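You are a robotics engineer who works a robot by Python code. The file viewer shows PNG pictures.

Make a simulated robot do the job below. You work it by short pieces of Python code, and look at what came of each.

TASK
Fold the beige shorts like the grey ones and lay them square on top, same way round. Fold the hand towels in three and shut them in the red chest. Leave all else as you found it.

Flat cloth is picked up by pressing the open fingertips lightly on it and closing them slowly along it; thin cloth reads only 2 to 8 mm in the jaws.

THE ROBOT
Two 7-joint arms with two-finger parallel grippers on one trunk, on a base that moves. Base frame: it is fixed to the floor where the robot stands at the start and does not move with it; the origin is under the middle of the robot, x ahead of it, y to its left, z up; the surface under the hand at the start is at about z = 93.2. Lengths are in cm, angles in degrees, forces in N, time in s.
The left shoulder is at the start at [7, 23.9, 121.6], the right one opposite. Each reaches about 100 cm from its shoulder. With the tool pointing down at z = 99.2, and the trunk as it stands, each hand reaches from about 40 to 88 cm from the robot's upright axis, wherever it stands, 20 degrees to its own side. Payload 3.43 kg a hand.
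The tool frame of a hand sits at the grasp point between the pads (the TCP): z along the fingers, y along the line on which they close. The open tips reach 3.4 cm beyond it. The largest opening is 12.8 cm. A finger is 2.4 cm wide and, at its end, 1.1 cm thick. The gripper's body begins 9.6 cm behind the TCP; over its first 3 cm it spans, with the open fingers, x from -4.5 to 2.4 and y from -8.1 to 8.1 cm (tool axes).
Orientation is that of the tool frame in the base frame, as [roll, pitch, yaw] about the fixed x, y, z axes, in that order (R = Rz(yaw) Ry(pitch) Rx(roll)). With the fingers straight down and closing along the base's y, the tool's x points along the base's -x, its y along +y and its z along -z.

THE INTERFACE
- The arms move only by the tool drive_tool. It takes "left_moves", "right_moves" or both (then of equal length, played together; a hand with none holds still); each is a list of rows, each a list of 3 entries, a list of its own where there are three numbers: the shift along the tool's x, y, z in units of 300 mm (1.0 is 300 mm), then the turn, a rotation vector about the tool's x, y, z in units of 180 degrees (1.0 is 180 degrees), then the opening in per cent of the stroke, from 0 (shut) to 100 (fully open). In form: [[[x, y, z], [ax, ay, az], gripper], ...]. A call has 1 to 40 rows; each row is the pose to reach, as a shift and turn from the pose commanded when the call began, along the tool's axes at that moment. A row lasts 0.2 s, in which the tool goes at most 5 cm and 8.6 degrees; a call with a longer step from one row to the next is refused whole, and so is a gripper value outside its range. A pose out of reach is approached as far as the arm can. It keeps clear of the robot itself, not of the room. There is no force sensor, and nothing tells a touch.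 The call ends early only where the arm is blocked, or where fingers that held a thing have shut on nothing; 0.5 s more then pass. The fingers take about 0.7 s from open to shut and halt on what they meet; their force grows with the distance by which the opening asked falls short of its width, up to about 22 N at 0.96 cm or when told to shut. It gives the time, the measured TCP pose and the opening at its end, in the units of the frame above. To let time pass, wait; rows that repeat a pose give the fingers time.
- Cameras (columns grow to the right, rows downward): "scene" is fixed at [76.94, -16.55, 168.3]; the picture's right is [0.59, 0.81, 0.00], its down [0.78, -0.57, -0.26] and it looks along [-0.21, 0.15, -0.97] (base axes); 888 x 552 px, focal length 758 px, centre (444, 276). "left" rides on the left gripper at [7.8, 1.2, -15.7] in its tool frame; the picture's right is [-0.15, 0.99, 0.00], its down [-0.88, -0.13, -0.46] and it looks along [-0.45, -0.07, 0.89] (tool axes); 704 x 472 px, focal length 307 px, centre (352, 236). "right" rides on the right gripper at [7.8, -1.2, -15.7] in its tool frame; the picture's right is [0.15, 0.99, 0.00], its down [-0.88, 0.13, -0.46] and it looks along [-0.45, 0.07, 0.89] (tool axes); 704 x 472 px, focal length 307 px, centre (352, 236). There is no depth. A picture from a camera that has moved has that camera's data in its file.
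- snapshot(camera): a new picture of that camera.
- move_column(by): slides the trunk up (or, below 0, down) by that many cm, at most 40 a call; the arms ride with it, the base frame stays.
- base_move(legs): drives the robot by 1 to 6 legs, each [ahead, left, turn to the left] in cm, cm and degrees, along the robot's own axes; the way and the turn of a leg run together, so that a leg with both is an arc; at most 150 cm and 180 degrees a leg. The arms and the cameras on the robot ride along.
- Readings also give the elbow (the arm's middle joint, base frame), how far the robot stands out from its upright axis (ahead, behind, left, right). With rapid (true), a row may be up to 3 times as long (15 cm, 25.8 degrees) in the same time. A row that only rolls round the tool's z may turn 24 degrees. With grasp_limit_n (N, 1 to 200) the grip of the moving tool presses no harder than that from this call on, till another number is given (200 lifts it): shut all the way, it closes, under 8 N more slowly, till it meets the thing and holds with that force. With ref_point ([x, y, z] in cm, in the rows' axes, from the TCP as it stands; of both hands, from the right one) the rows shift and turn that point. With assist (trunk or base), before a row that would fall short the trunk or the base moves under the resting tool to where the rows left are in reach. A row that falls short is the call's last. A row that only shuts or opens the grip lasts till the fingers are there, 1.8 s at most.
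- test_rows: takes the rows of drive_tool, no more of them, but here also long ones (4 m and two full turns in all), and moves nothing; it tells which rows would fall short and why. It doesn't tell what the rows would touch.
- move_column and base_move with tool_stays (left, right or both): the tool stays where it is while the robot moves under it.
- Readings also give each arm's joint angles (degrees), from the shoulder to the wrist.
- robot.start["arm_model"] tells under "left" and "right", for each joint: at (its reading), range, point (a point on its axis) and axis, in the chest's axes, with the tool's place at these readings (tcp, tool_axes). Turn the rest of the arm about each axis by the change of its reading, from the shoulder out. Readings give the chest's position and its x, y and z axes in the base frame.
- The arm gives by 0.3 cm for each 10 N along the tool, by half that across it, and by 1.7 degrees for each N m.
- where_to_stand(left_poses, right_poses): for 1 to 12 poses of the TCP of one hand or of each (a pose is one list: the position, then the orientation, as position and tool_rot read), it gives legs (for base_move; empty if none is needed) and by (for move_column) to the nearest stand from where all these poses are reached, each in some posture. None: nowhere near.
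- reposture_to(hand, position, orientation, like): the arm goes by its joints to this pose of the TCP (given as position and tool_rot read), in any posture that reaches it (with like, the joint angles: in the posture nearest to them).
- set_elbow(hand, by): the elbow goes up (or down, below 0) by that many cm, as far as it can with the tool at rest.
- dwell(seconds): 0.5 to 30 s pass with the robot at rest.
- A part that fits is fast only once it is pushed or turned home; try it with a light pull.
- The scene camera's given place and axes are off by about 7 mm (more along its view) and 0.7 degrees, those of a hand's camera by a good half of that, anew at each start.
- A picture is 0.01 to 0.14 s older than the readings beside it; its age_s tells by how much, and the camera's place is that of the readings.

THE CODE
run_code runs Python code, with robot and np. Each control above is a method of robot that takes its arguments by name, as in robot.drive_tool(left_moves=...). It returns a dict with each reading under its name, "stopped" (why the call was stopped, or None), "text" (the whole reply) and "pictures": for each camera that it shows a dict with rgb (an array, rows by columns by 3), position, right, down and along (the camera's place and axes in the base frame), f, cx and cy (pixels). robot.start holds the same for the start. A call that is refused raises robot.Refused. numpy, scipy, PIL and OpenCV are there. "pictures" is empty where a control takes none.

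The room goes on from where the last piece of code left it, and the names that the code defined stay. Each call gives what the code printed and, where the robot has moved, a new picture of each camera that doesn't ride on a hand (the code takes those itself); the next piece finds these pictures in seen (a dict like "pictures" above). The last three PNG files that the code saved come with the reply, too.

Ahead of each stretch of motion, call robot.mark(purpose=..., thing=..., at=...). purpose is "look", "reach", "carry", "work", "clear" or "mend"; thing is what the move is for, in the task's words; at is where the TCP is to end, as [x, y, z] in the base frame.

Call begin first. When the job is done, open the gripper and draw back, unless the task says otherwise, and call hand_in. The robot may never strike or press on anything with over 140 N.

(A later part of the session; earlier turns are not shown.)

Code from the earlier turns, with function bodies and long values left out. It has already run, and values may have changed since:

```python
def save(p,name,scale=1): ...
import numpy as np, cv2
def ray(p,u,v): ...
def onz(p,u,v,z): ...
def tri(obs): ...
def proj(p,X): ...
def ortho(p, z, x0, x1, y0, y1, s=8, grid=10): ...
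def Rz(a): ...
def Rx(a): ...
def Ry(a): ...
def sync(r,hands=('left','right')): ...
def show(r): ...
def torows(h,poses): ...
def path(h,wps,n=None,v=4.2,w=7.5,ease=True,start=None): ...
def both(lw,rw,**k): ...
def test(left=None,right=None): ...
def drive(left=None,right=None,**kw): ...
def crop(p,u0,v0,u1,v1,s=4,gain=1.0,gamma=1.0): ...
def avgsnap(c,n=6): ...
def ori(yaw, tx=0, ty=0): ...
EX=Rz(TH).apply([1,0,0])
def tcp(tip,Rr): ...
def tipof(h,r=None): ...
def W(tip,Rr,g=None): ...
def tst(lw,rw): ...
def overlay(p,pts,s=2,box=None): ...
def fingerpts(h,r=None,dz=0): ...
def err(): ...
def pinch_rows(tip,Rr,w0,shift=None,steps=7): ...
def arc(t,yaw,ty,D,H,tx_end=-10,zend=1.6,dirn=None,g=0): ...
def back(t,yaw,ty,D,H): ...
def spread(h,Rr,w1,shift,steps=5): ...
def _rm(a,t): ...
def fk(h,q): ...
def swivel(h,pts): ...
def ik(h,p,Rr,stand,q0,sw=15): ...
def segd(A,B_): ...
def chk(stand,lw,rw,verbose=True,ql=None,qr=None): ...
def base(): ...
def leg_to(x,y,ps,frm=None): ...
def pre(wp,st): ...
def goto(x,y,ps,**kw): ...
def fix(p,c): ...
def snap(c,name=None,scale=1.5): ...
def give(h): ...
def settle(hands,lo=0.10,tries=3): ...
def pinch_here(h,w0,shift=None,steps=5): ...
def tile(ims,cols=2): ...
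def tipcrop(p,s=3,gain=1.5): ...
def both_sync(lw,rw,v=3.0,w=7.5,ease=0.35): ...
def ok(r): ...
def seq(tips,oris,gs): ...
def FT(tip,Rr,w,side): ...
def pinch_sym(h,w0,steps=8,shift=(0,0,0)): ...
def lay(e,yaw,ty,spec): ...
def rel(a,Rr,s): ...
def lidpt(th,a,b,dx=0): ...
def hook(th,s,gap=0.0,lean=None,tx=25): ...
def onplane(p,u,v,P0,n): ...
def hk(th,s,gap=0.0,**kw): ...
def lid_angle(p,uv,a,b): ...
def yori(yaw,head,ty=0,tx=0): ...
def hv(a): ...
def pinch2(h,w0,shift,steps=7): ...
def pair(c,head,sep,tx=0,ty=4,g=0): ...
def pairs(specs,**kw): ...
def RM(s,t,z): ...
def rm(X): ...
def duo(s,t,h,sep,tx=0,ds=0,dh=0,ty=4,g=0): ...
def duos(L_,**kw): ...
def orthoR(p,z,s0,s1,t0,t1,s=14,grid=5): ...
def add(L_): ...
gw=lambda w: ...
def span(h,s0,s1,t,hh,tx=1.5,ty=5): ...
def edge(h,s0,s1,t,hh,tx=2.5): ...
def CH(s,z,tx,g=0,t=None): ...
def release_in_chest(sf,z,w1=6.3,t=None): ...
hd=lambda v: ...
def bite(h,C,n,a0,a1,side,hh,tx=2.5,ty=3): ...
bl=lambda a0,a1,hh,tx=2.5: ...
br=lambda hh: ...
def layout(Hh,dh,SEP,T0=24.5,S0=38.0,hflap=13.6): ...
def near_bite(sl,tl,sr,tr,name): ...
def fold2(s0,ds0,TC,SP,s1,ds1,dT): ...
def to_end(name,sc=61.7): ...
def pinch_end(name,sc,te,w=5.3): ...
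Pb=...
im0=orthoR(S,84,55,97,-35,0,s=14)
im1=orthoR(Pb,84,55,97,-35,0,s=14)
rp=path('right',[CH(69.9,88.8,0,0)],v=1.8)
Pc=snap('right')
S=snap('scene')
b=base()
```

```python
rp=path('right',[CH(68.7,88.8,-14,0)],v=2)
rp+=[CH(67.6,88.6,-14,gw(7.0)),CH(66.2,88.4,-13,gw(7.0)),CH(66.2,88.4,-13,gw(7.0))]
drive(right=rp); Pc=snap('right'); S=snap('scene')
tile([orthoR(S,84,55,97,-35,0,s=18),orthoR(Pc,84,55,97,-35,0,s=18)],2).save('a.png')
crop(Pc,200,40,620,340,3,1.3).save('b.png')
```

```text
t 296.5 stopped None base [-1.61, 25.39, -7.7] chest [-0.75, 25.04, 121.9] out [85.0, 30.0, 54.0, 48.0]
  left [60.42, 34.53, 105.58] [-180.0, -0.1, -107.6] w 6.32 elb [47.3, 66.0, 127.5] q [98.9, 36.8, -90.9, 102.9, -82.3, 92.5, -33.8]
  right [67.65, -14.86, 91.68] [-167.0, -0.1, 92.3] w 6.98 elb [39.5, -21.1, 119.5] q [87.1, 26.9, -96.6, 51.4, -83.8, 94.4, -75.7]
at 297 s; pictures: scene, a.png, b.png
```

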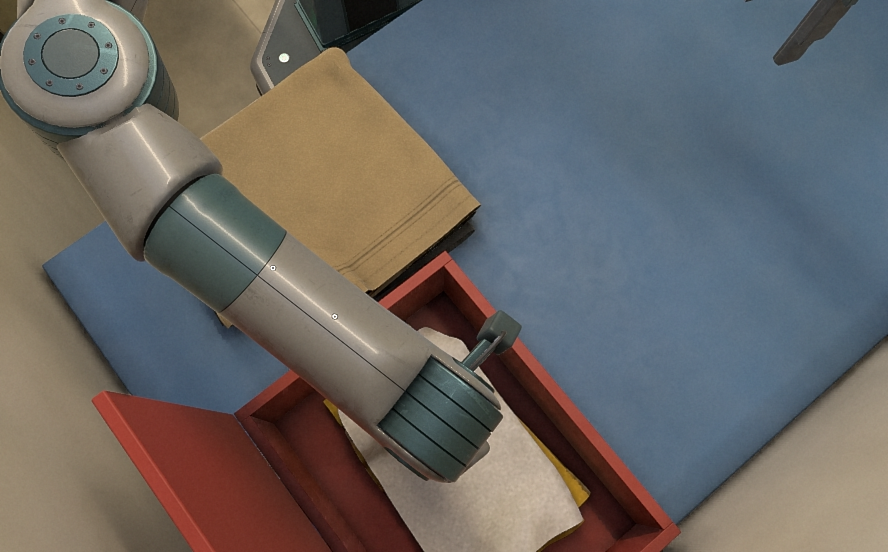

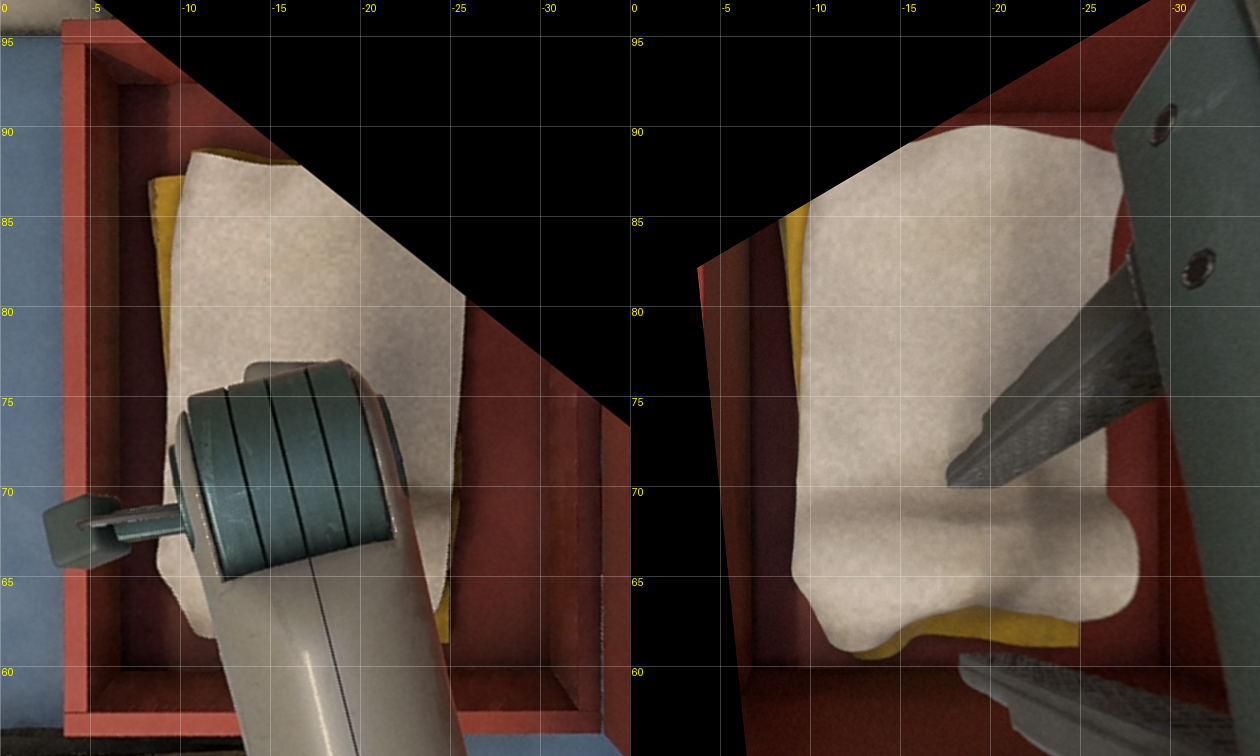

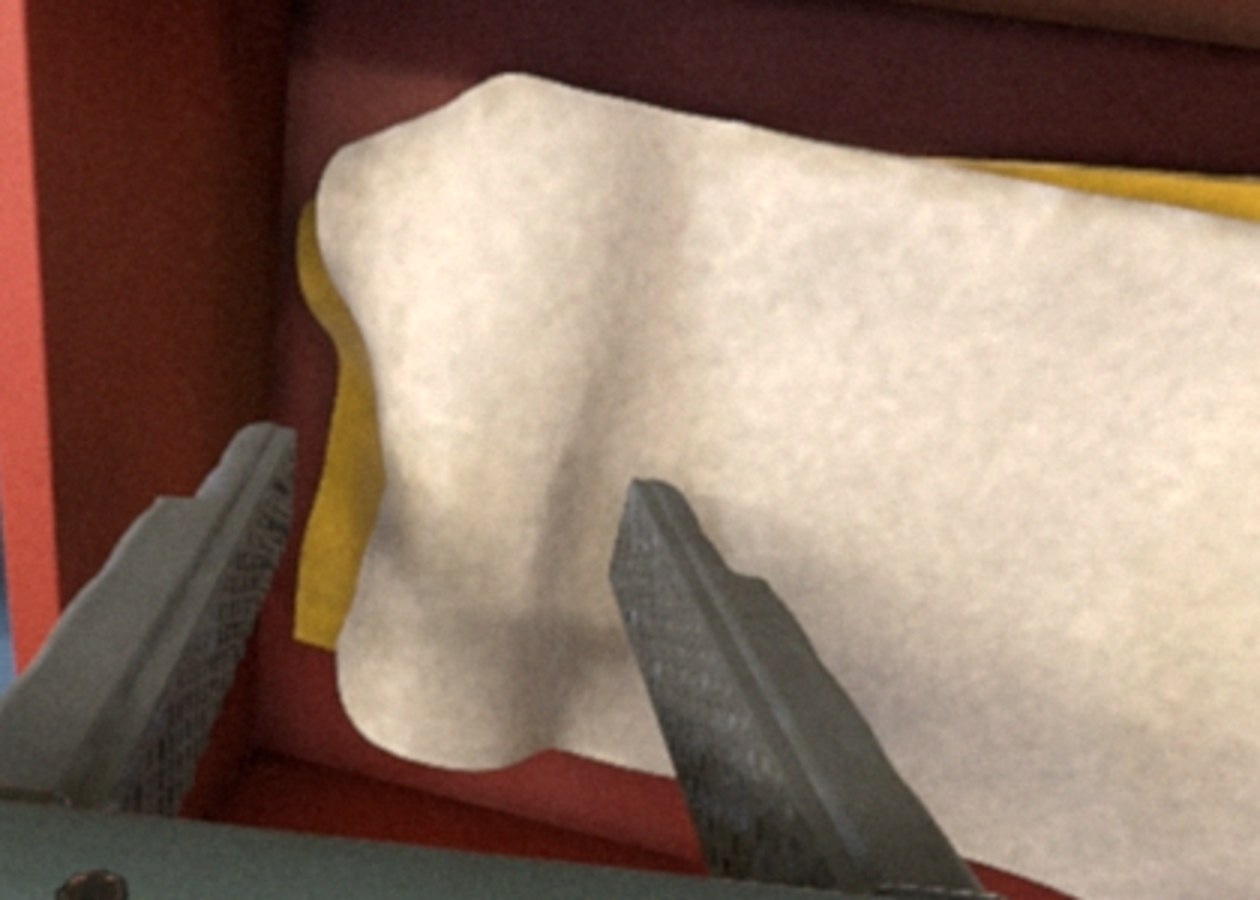

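```python
def NF(sn,zn,sf,tx,t=-19.8):
    w=(sf-sn)/np.cos(np.radians(tx))
    return CH((sn+sf)/2,zn+w/2*np.sin(np.radians(tx)),tx,gw(w),t)
rp=[NF(62.3,88,70.6,-11,-19),NF(62.1,86.4,71,-10),NF(62.4,86.2,71,-10),NF(63.4,85.9,71,-9),NF(64.6,85.2,71,-8),NF(65.8,84.4,71,-6),NF(66.5,83.4,71,-3),NF(66.5,83.3,71,-3)]
drive(right=rp); Pc=snap('right'); S=snap('scene'); print(give('right'))
tile([orthoR(S,84,55,97,-35,0,s=18),orthoR(Pc,84,55,97,-35,0,s=18)],2).save('a.png')
crop(Pc,200,20,620,320,3,1.3).save('b.png')
```

```text
t 298.6 stopped None base [-1.62, 25.39, -7.7] chest [-0.88, 25.09, 121.92] out [84.0, 30.0, 54.0, 50.0]
  left [60.37, 34.56, 105.6] [-179.9, -0.1, -107.6] w 6.32 elb [47.3, 66.0, 127.5] q [98.8, 36.7, -90.9, 102.7, -82.4, 92.5, -33.9]
  right [69.66, -16.97, 86.85] [-176.9, -0.1, 92.3] w 4.45 elb [37.9, -23.3, 117.1] q [83.3, 30.3, -96.0, 54.4, -88.5, 81.8, -75.8]
0.2725770852213003
at 299 s; pictures: scene, a.png, b.png
```

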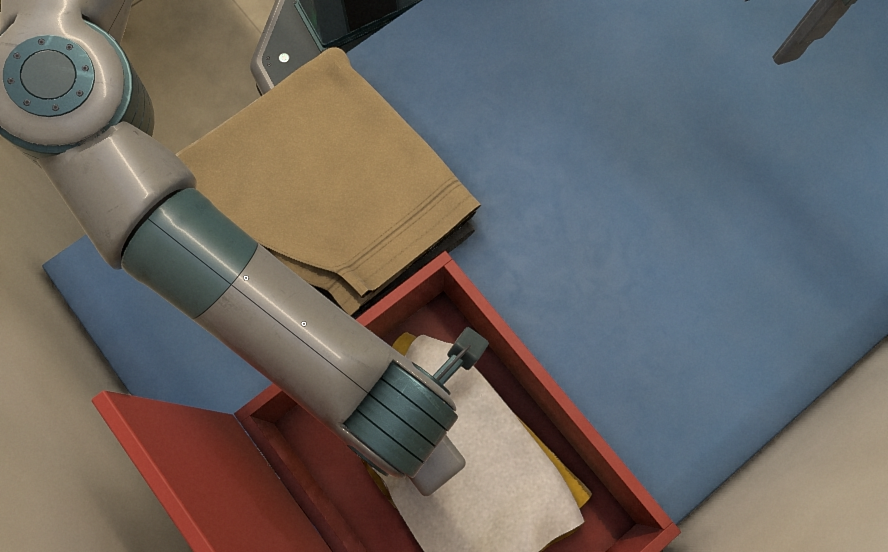

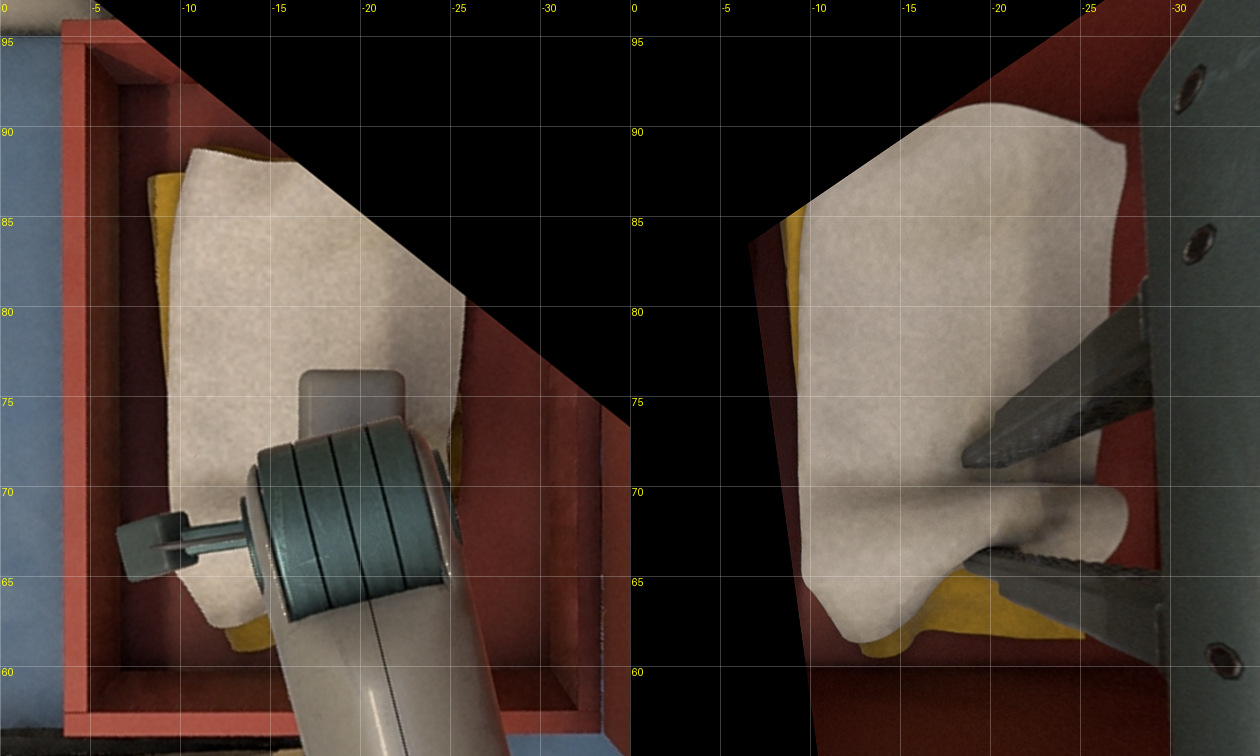

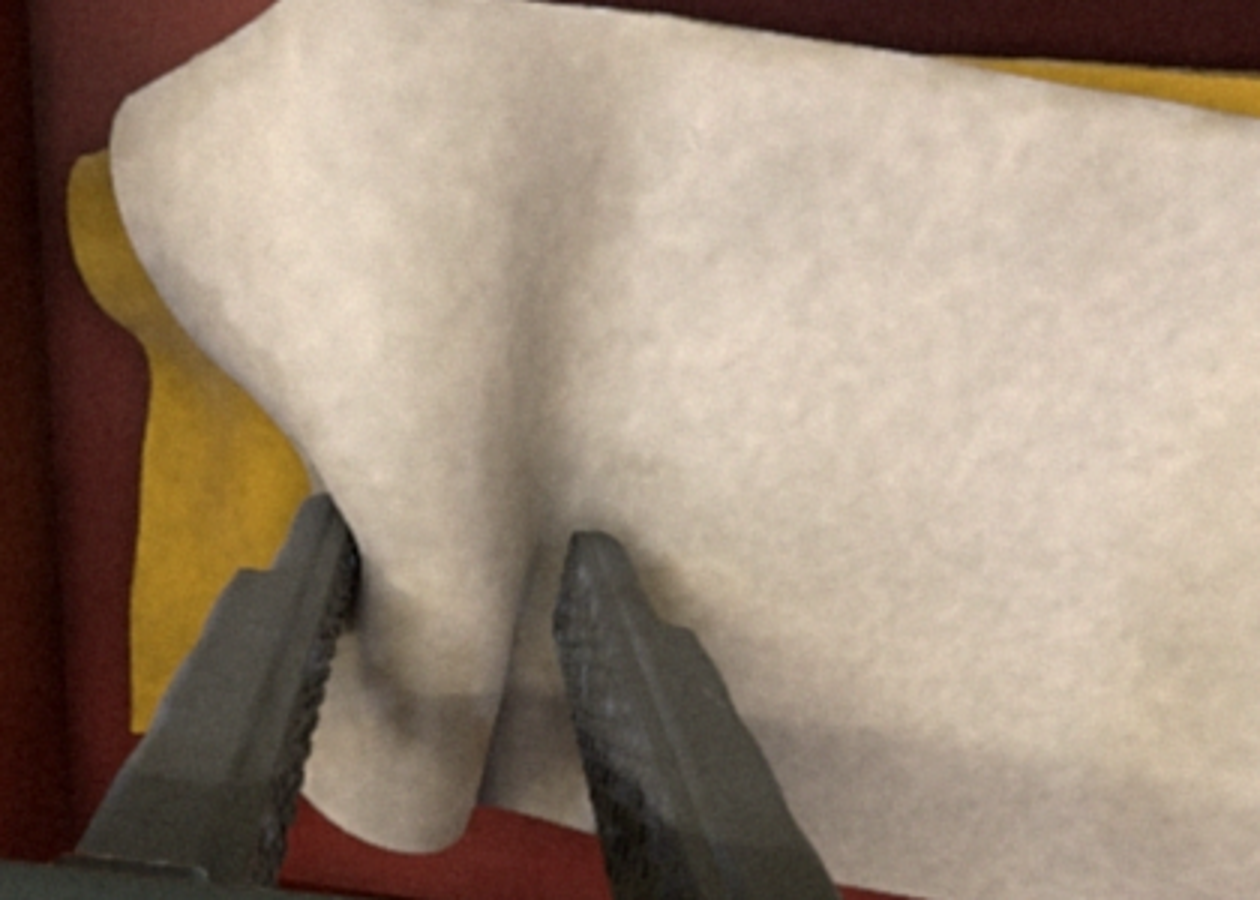

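```python
rp=[NF(66.2,83.15,71,-2),NF(65.4,83.1,71,-2),NF(64.6,83.1,71,-1.5),NF(63.8,83.1,71,-1),NF(63.0,83.1,71,-1),NF(62.7,83.1,71,-1)]
drive(right=rp); Pc=snap('right'); S=snap('scene'); print(give('right'))
tile([orthoR(S,84,55,97,-35,0,s=18),orthoR(Pc,84,55,97,-35,0,s=18)],2).save('a.png')
crop(Pc,200,20,620,320,3,1.3).save('b.png')
```

```text
t 300.3 stopped None base [-1.61, 25.39, -7.7] chest [-0.79, 25.06, 121.79] out [81.0, 30.0, 54.0, 54.0]
  left [60.42, 34.54, 105.6] [-180.0, -0.1, -107.6] w 6.32 elb [47.3, 66.01, 127.4] q [98.9, 36.7, -90.9, 102.8, -82.2, 92.6, -33.9]
  right [67.81, -16.97, 86.65] [-179.9, 0.0, 92.3] w 8.35 elb [35.7, -26.4, 117.7] q [84.3, 35.5, -98.1, 65.3, -89.5, 77.5, -69.9]
0.2229563559203882
at 300 s; pictures: scene, a.png, b.png
```

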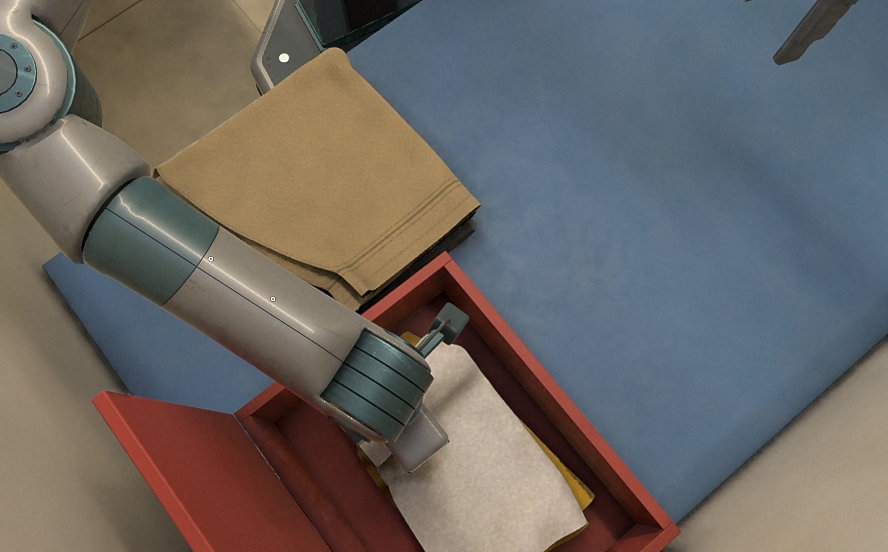

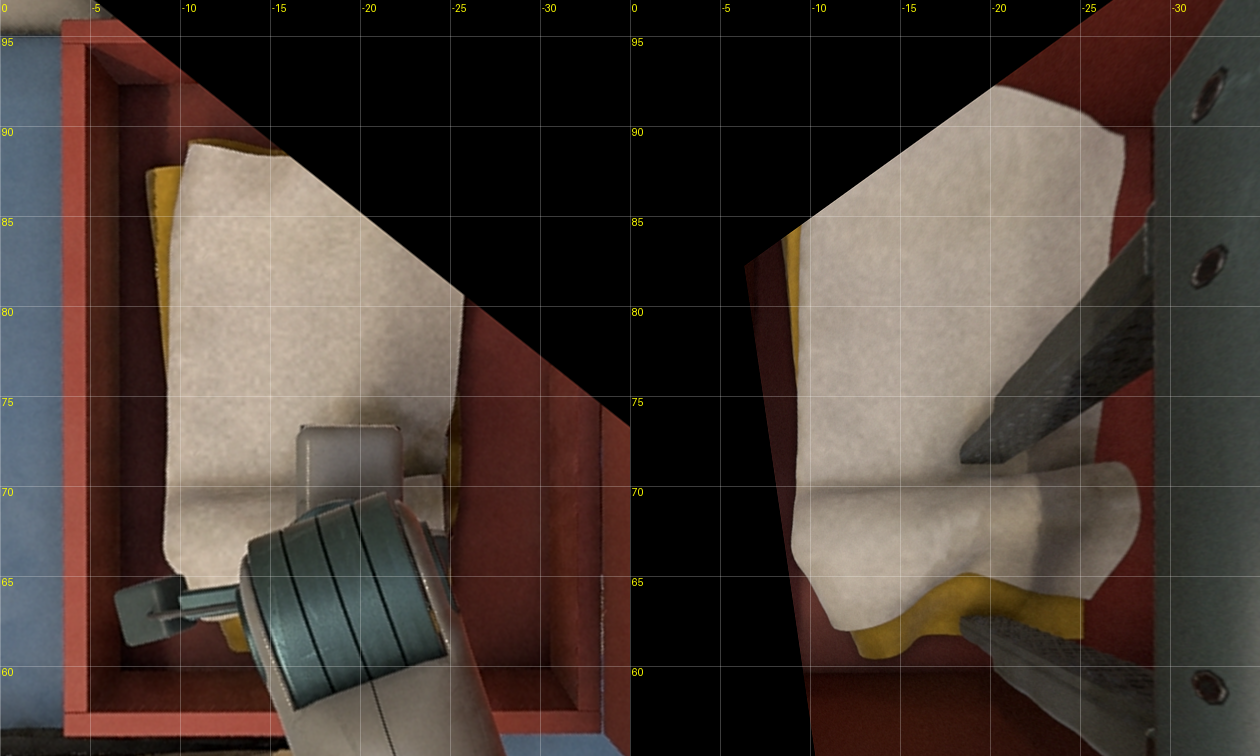

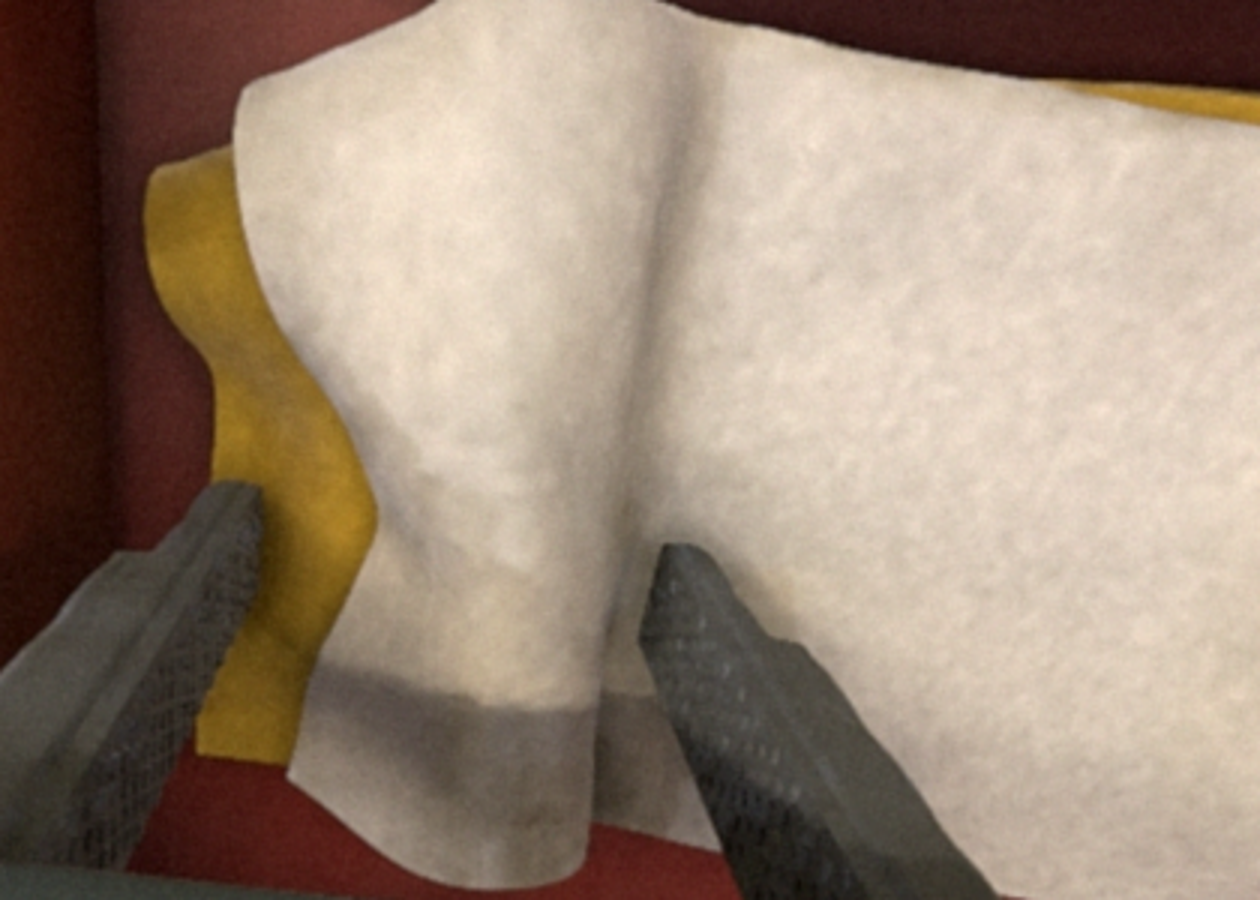

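```python
rp=[NF(62.8,84.6,71.3,-6),NF(63.8,85.8,71.6,-11),NF(65.6,86.0,72,-14),NF(67.0,85.6,72,-14),NF(67.5,84.6,71.9,-9),NF(67.7,83.6,71.7,-2),NF(67.7,82.8,71.6,4),NF(67.7,82.75,71.6,4)]
drive(right=rp); Pc=snap('right'); S=snap('scene'); print(give('right'))
tile([orthoR(S,84,55,97,-35,0,s=18),orthoR(Pc,84,55,97,-35,0,s=18)],2).save('a.png')
crop(Pc,200,20,620,320,3,1.3).save('b.png')
```

```text
t 302.6 stopped None base [-1.61, 25.39, -7.7] chest [-0.91, 25.09, 121.8] out [83.0, 30.0, 54.0, 53.0]
  left [60.38, 34.55, 105.59] [-179.9, -0.1, -107.7] w 6.32 elb [47.4, 66.0, 127.4] q [98.9, 36.7, -90.9, 102.6, -82.3, 92.6, -34.0]
  right [70.19, -16.99, 86.9] [175.8, 0.3, 92.3] w 3.78 elb [36.2, -25.8, 117.8] q [84.5, 34.4, -98.3, 63.0, -90.6, 73.7, -70.7]
0.6219249458267626
at 303 s; pictures: scene, a.png, b.png
```

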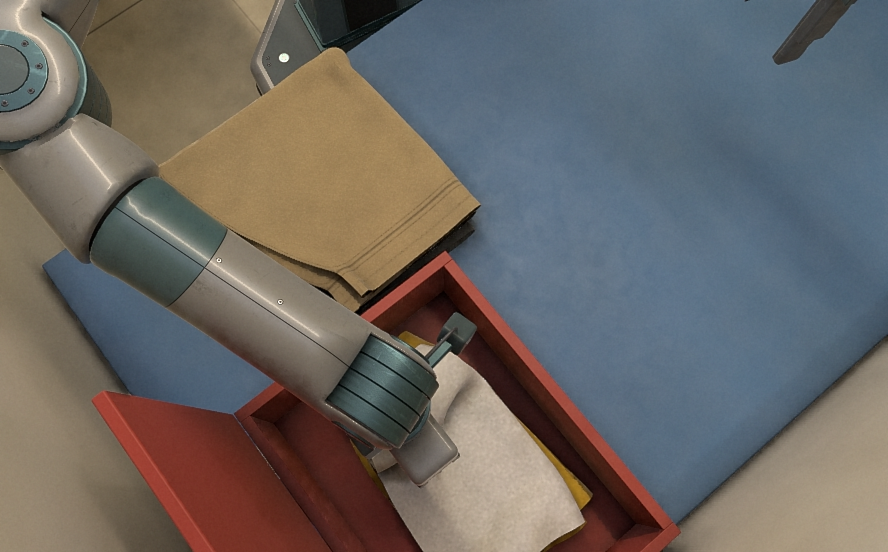

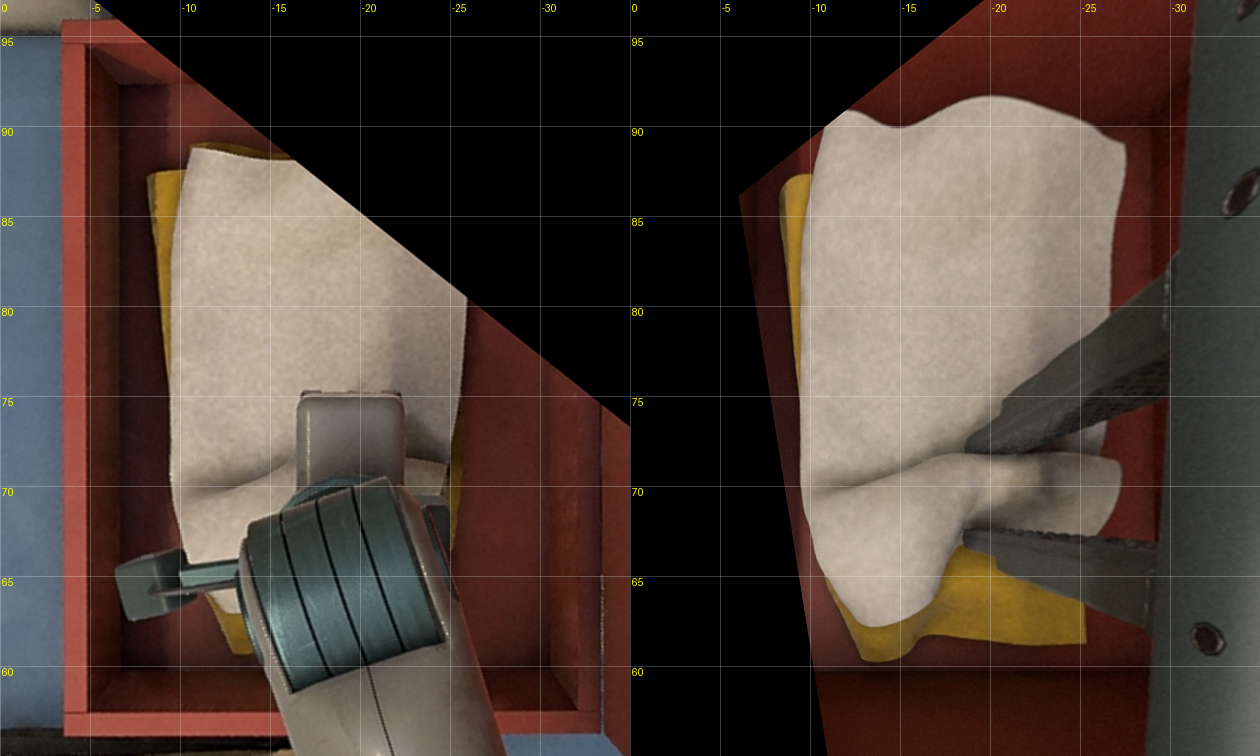

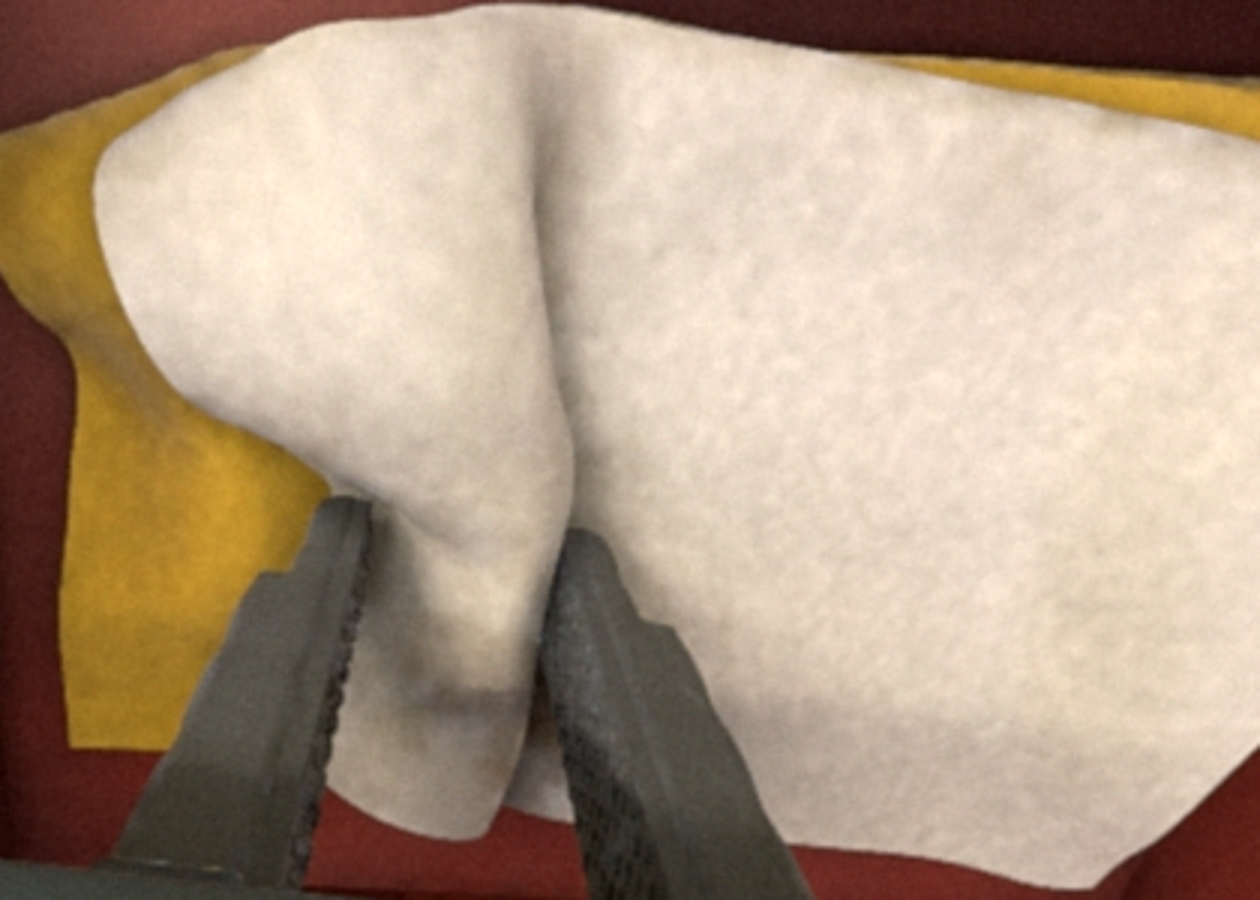

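```python
rp=[NF(sn,82.8,71.7,1.5) for sn in (67.4,66.8,66.2,65.6,65.0,64.4,63.8,63.2,62.9)]
drive(right=rp); Pc=snap('right'); S=snap('scene'); print(give('right'))
tile([orthoR(S,84,55,97,-35,0,s=18),orthoR(Pc,84,55,97,-35,0,s=18)],2).save('a.png')
crop(Pc,200,20,620,320,3,1.3).save('b.png')
```

```text
t 305.0 stopped None base [-1.61, 25.39, -7.7] chest [-0.79, 25.04, 121.79] out [81.0, 30.0, 54.0, 54.0]
  left [60.41, 34.53, 105.6] [-180.0, -0.1, -107.6] w 6.32 elb [47.3, 66.0, 127.4] q [98.9, 36.8, -90.9, 102.8, -82.2, 92.6, -33.9]
  right [68.07, -16.95, 86.47] [177.9, 0.0, 92.4] w 8.85 elb [35.3, -26.9, 117.8] q [84.5, 36.4, -98.7, 67.1, -90.4, 75.1, -68.8]
0.1559470401786882
at 305 s; pictures: scene, a.png, b.png
```

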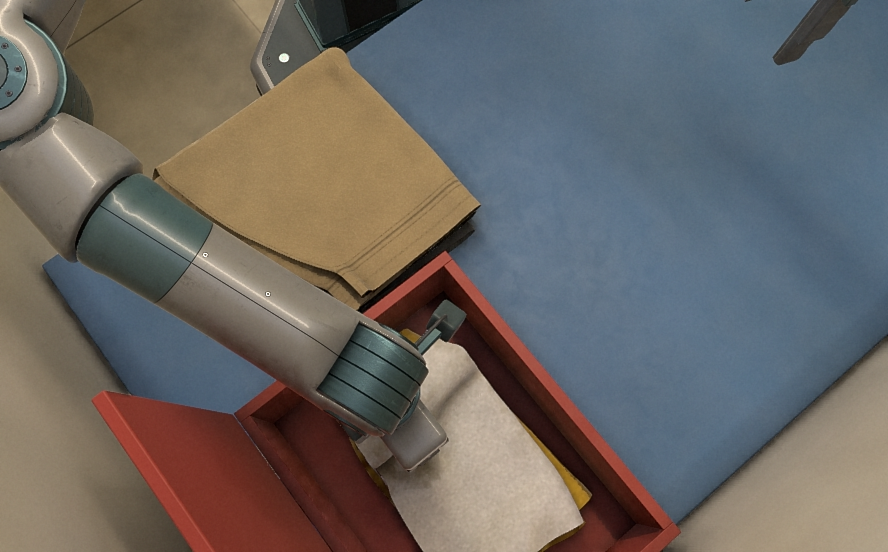

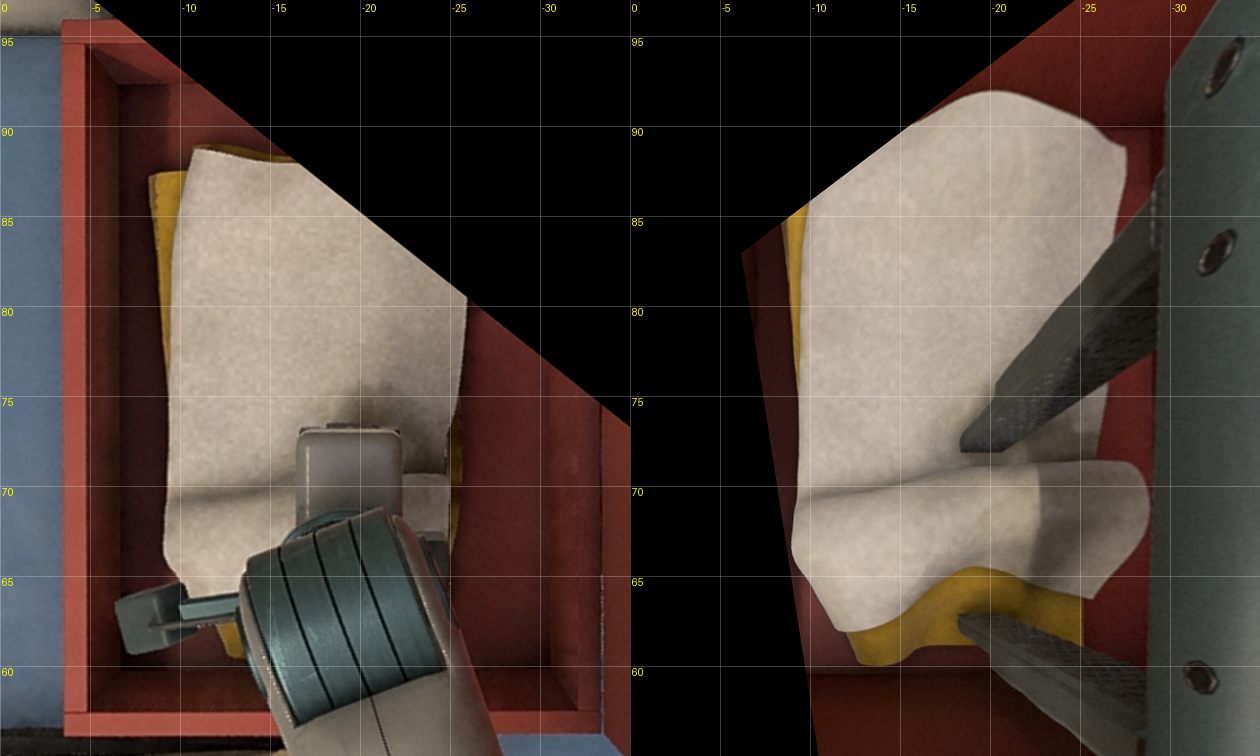

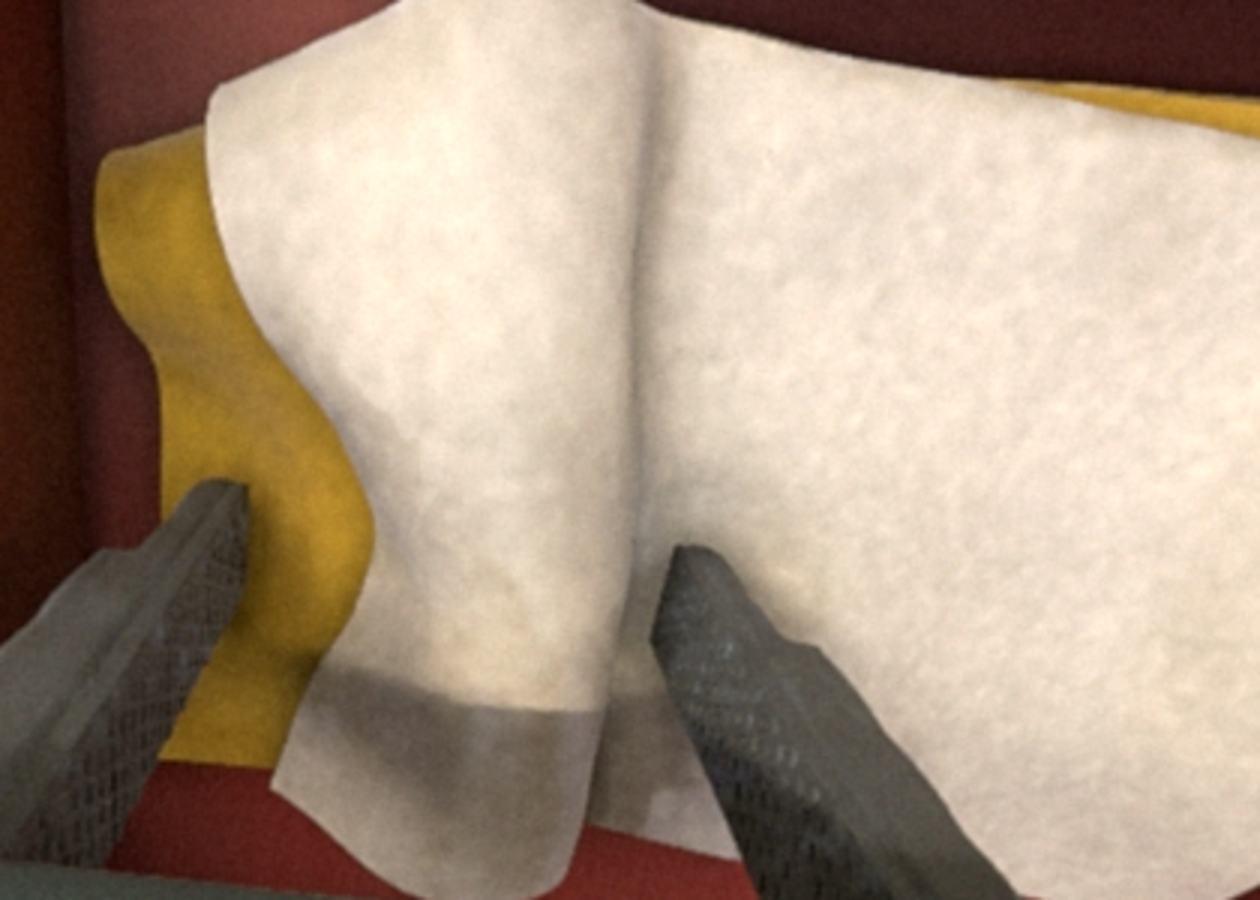

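```python
robot.mark(purpose='look',thing='white hand towel: shape of its end',at=CH(66,97,8,t=-3)[0].tolist())
P0=Pc
rp=path('right',[CH(67.4,86,1.5,gw(8.8),-19.8),CH(67.3,92,3,gw(8),-18),CH(66.5,96.5,6,gw(7),-11),CH(66,97,8,gw(7),-3)],v=3.0)
drive(right=rp); P=snap('right','right.png'); S=snap('scene')
tile([orthoR(p,z,56,80,-31,-5,s=20) for z in (84,87) for p in (S,P)]).save('a.png')
```

```text
t 307.6 stopped None base [-1.61, 25.39, -7.7] chest [-0.78, 25.05, 121.83] out [75.0, 30.0, 54.0, 51.0]
  left [60.42, 34.52, 105.6] [-180.0, -0.1, -107.6] w 6.32 elb [47.3, 66.0, 127.4] q [98.9, 36.8, -90.9, 102.8, -82.3, 92.6, -33.9]
  right [65.54, -0.28, 100.31] [172.2, 0.0, 92.2] w 6.9 elb [37.6, -23.9, 125.5] q [95.9, 31.4, -96.0, 89.2, -91.0, 81.8, -41.8]
at 308 s; pictures: scene, right.png, a.png
```

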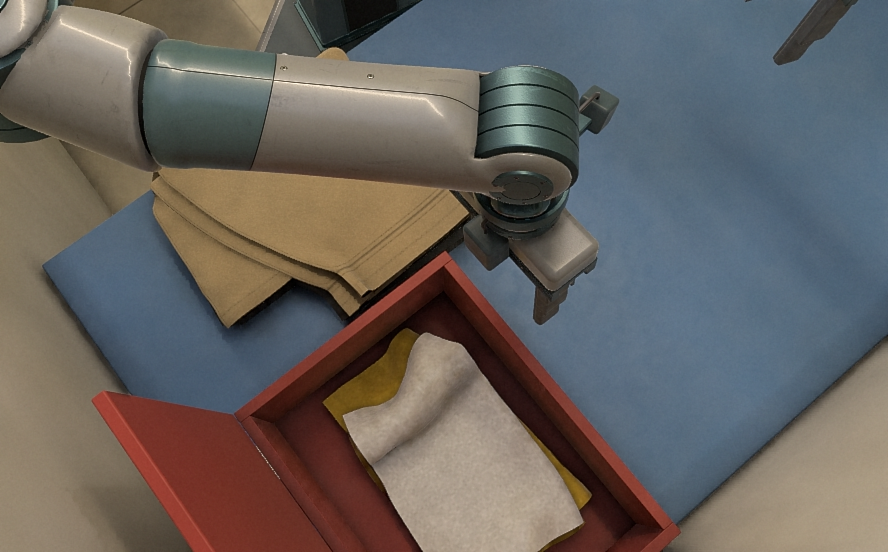

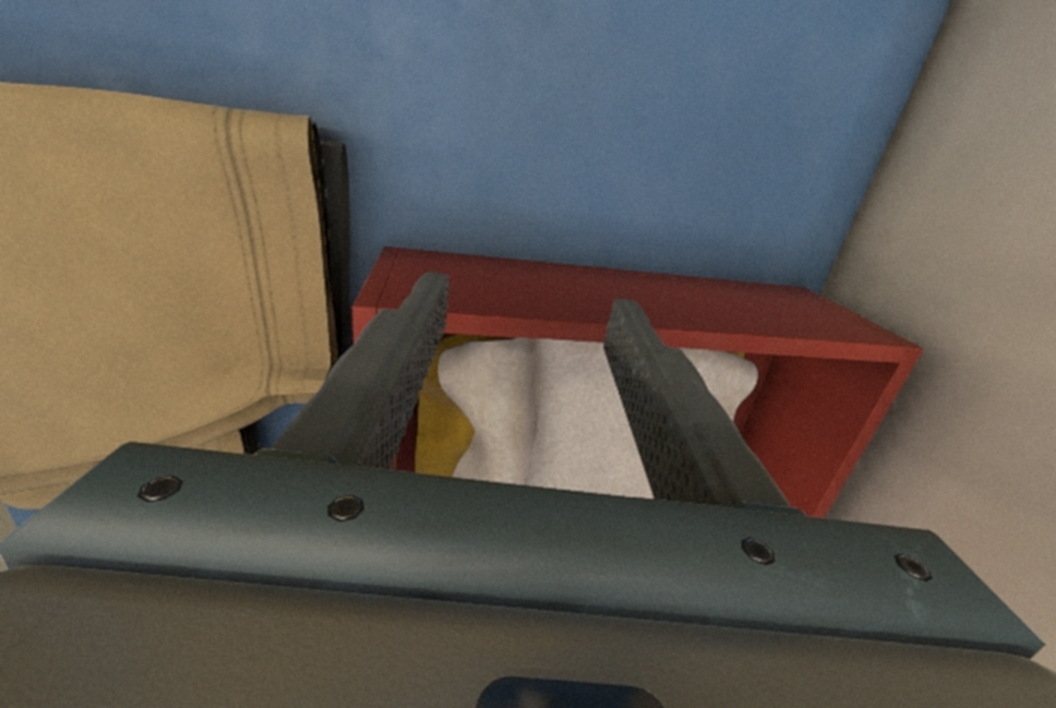

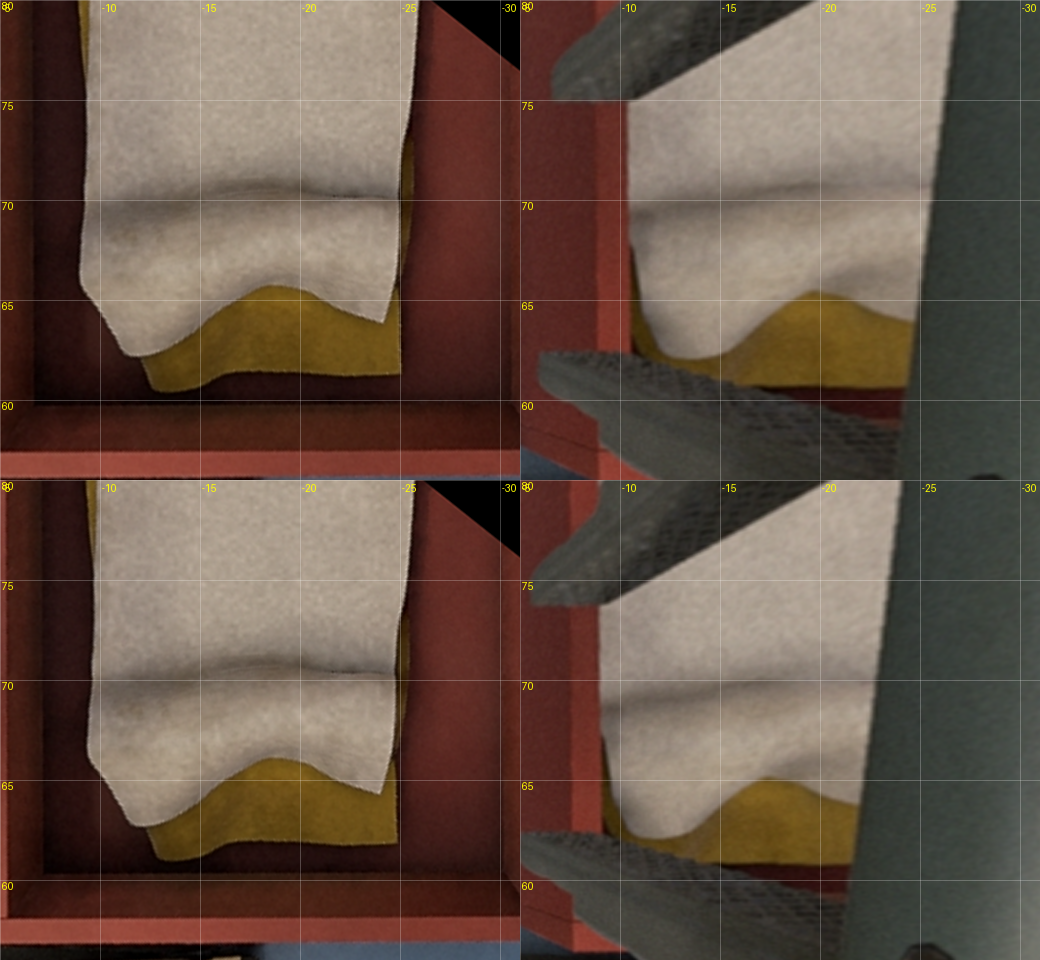

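```python
robot.mark(purpose='mend',thing='white hand towel: stroke its end flat',at=W(RM(68.3,-19.3,91),ori(0,10))[0].tolist())
b=base()
wps=[W(RM(66.5,-11,97.5),ori(-50,10),gw(5.5)),W(RM(67.5,-18.5,95.5),ori(-8,12),gw(4.5)),W(RM(68,-19.3,92),ori(0,12),gw(4.5))]
chk((b[0],b[1],b[2],121.5),None,wps+[W(RM(64.5,-19.3,83.5),ori(0,5))])
rp=path('right',wps,v=3.0)
if ok(test(right=rp)):
    drive(right=rp); P=snap('right','right.png'); crop(P,200,120,500,330,5,1.4).save('a.png')
```

```text
R e0.0 q[ 102   36 -106   85  -85   74  -93] elb[ 34. -27. 128.] 
R e0.0 q[ 101   41 -109   80  -85   69 -144] elb[ 32. -29. 127.] 
R e0.0 q[  97   40 -109   78  -87   67 -153] elb[ 32. -29. 125.] 
R e0.0 q[  90   40 -108   76  -88   68 -154] elb[ 33. -29. 120.] 
every row is in reach
t 311.2 stopped None base [-1.61, 25.39, -7.7] chest [-0.8, 25.01, 121.86] out [77.0, 30.0, 54.0, 59.0]
  left [60.4, 34.49, 105.61] [-180.0, -0.1, -107.6] w 6.32 elb [47.3, 66.0, 127.4] q [98.9, 36.8, -90.9, 102.8, -82.3, 92.5, -33.8]
  right [68.0, -16.55, 95.25] [179.8, 12.0, -177.7] w 4.6 elb [32.0, -30.7, 122.1] q [91.1, 43.3, -97.0, 81.2, -94.1, 73.1, -151.0]
at 311 s; pictures: scene, right.png, a.png
```

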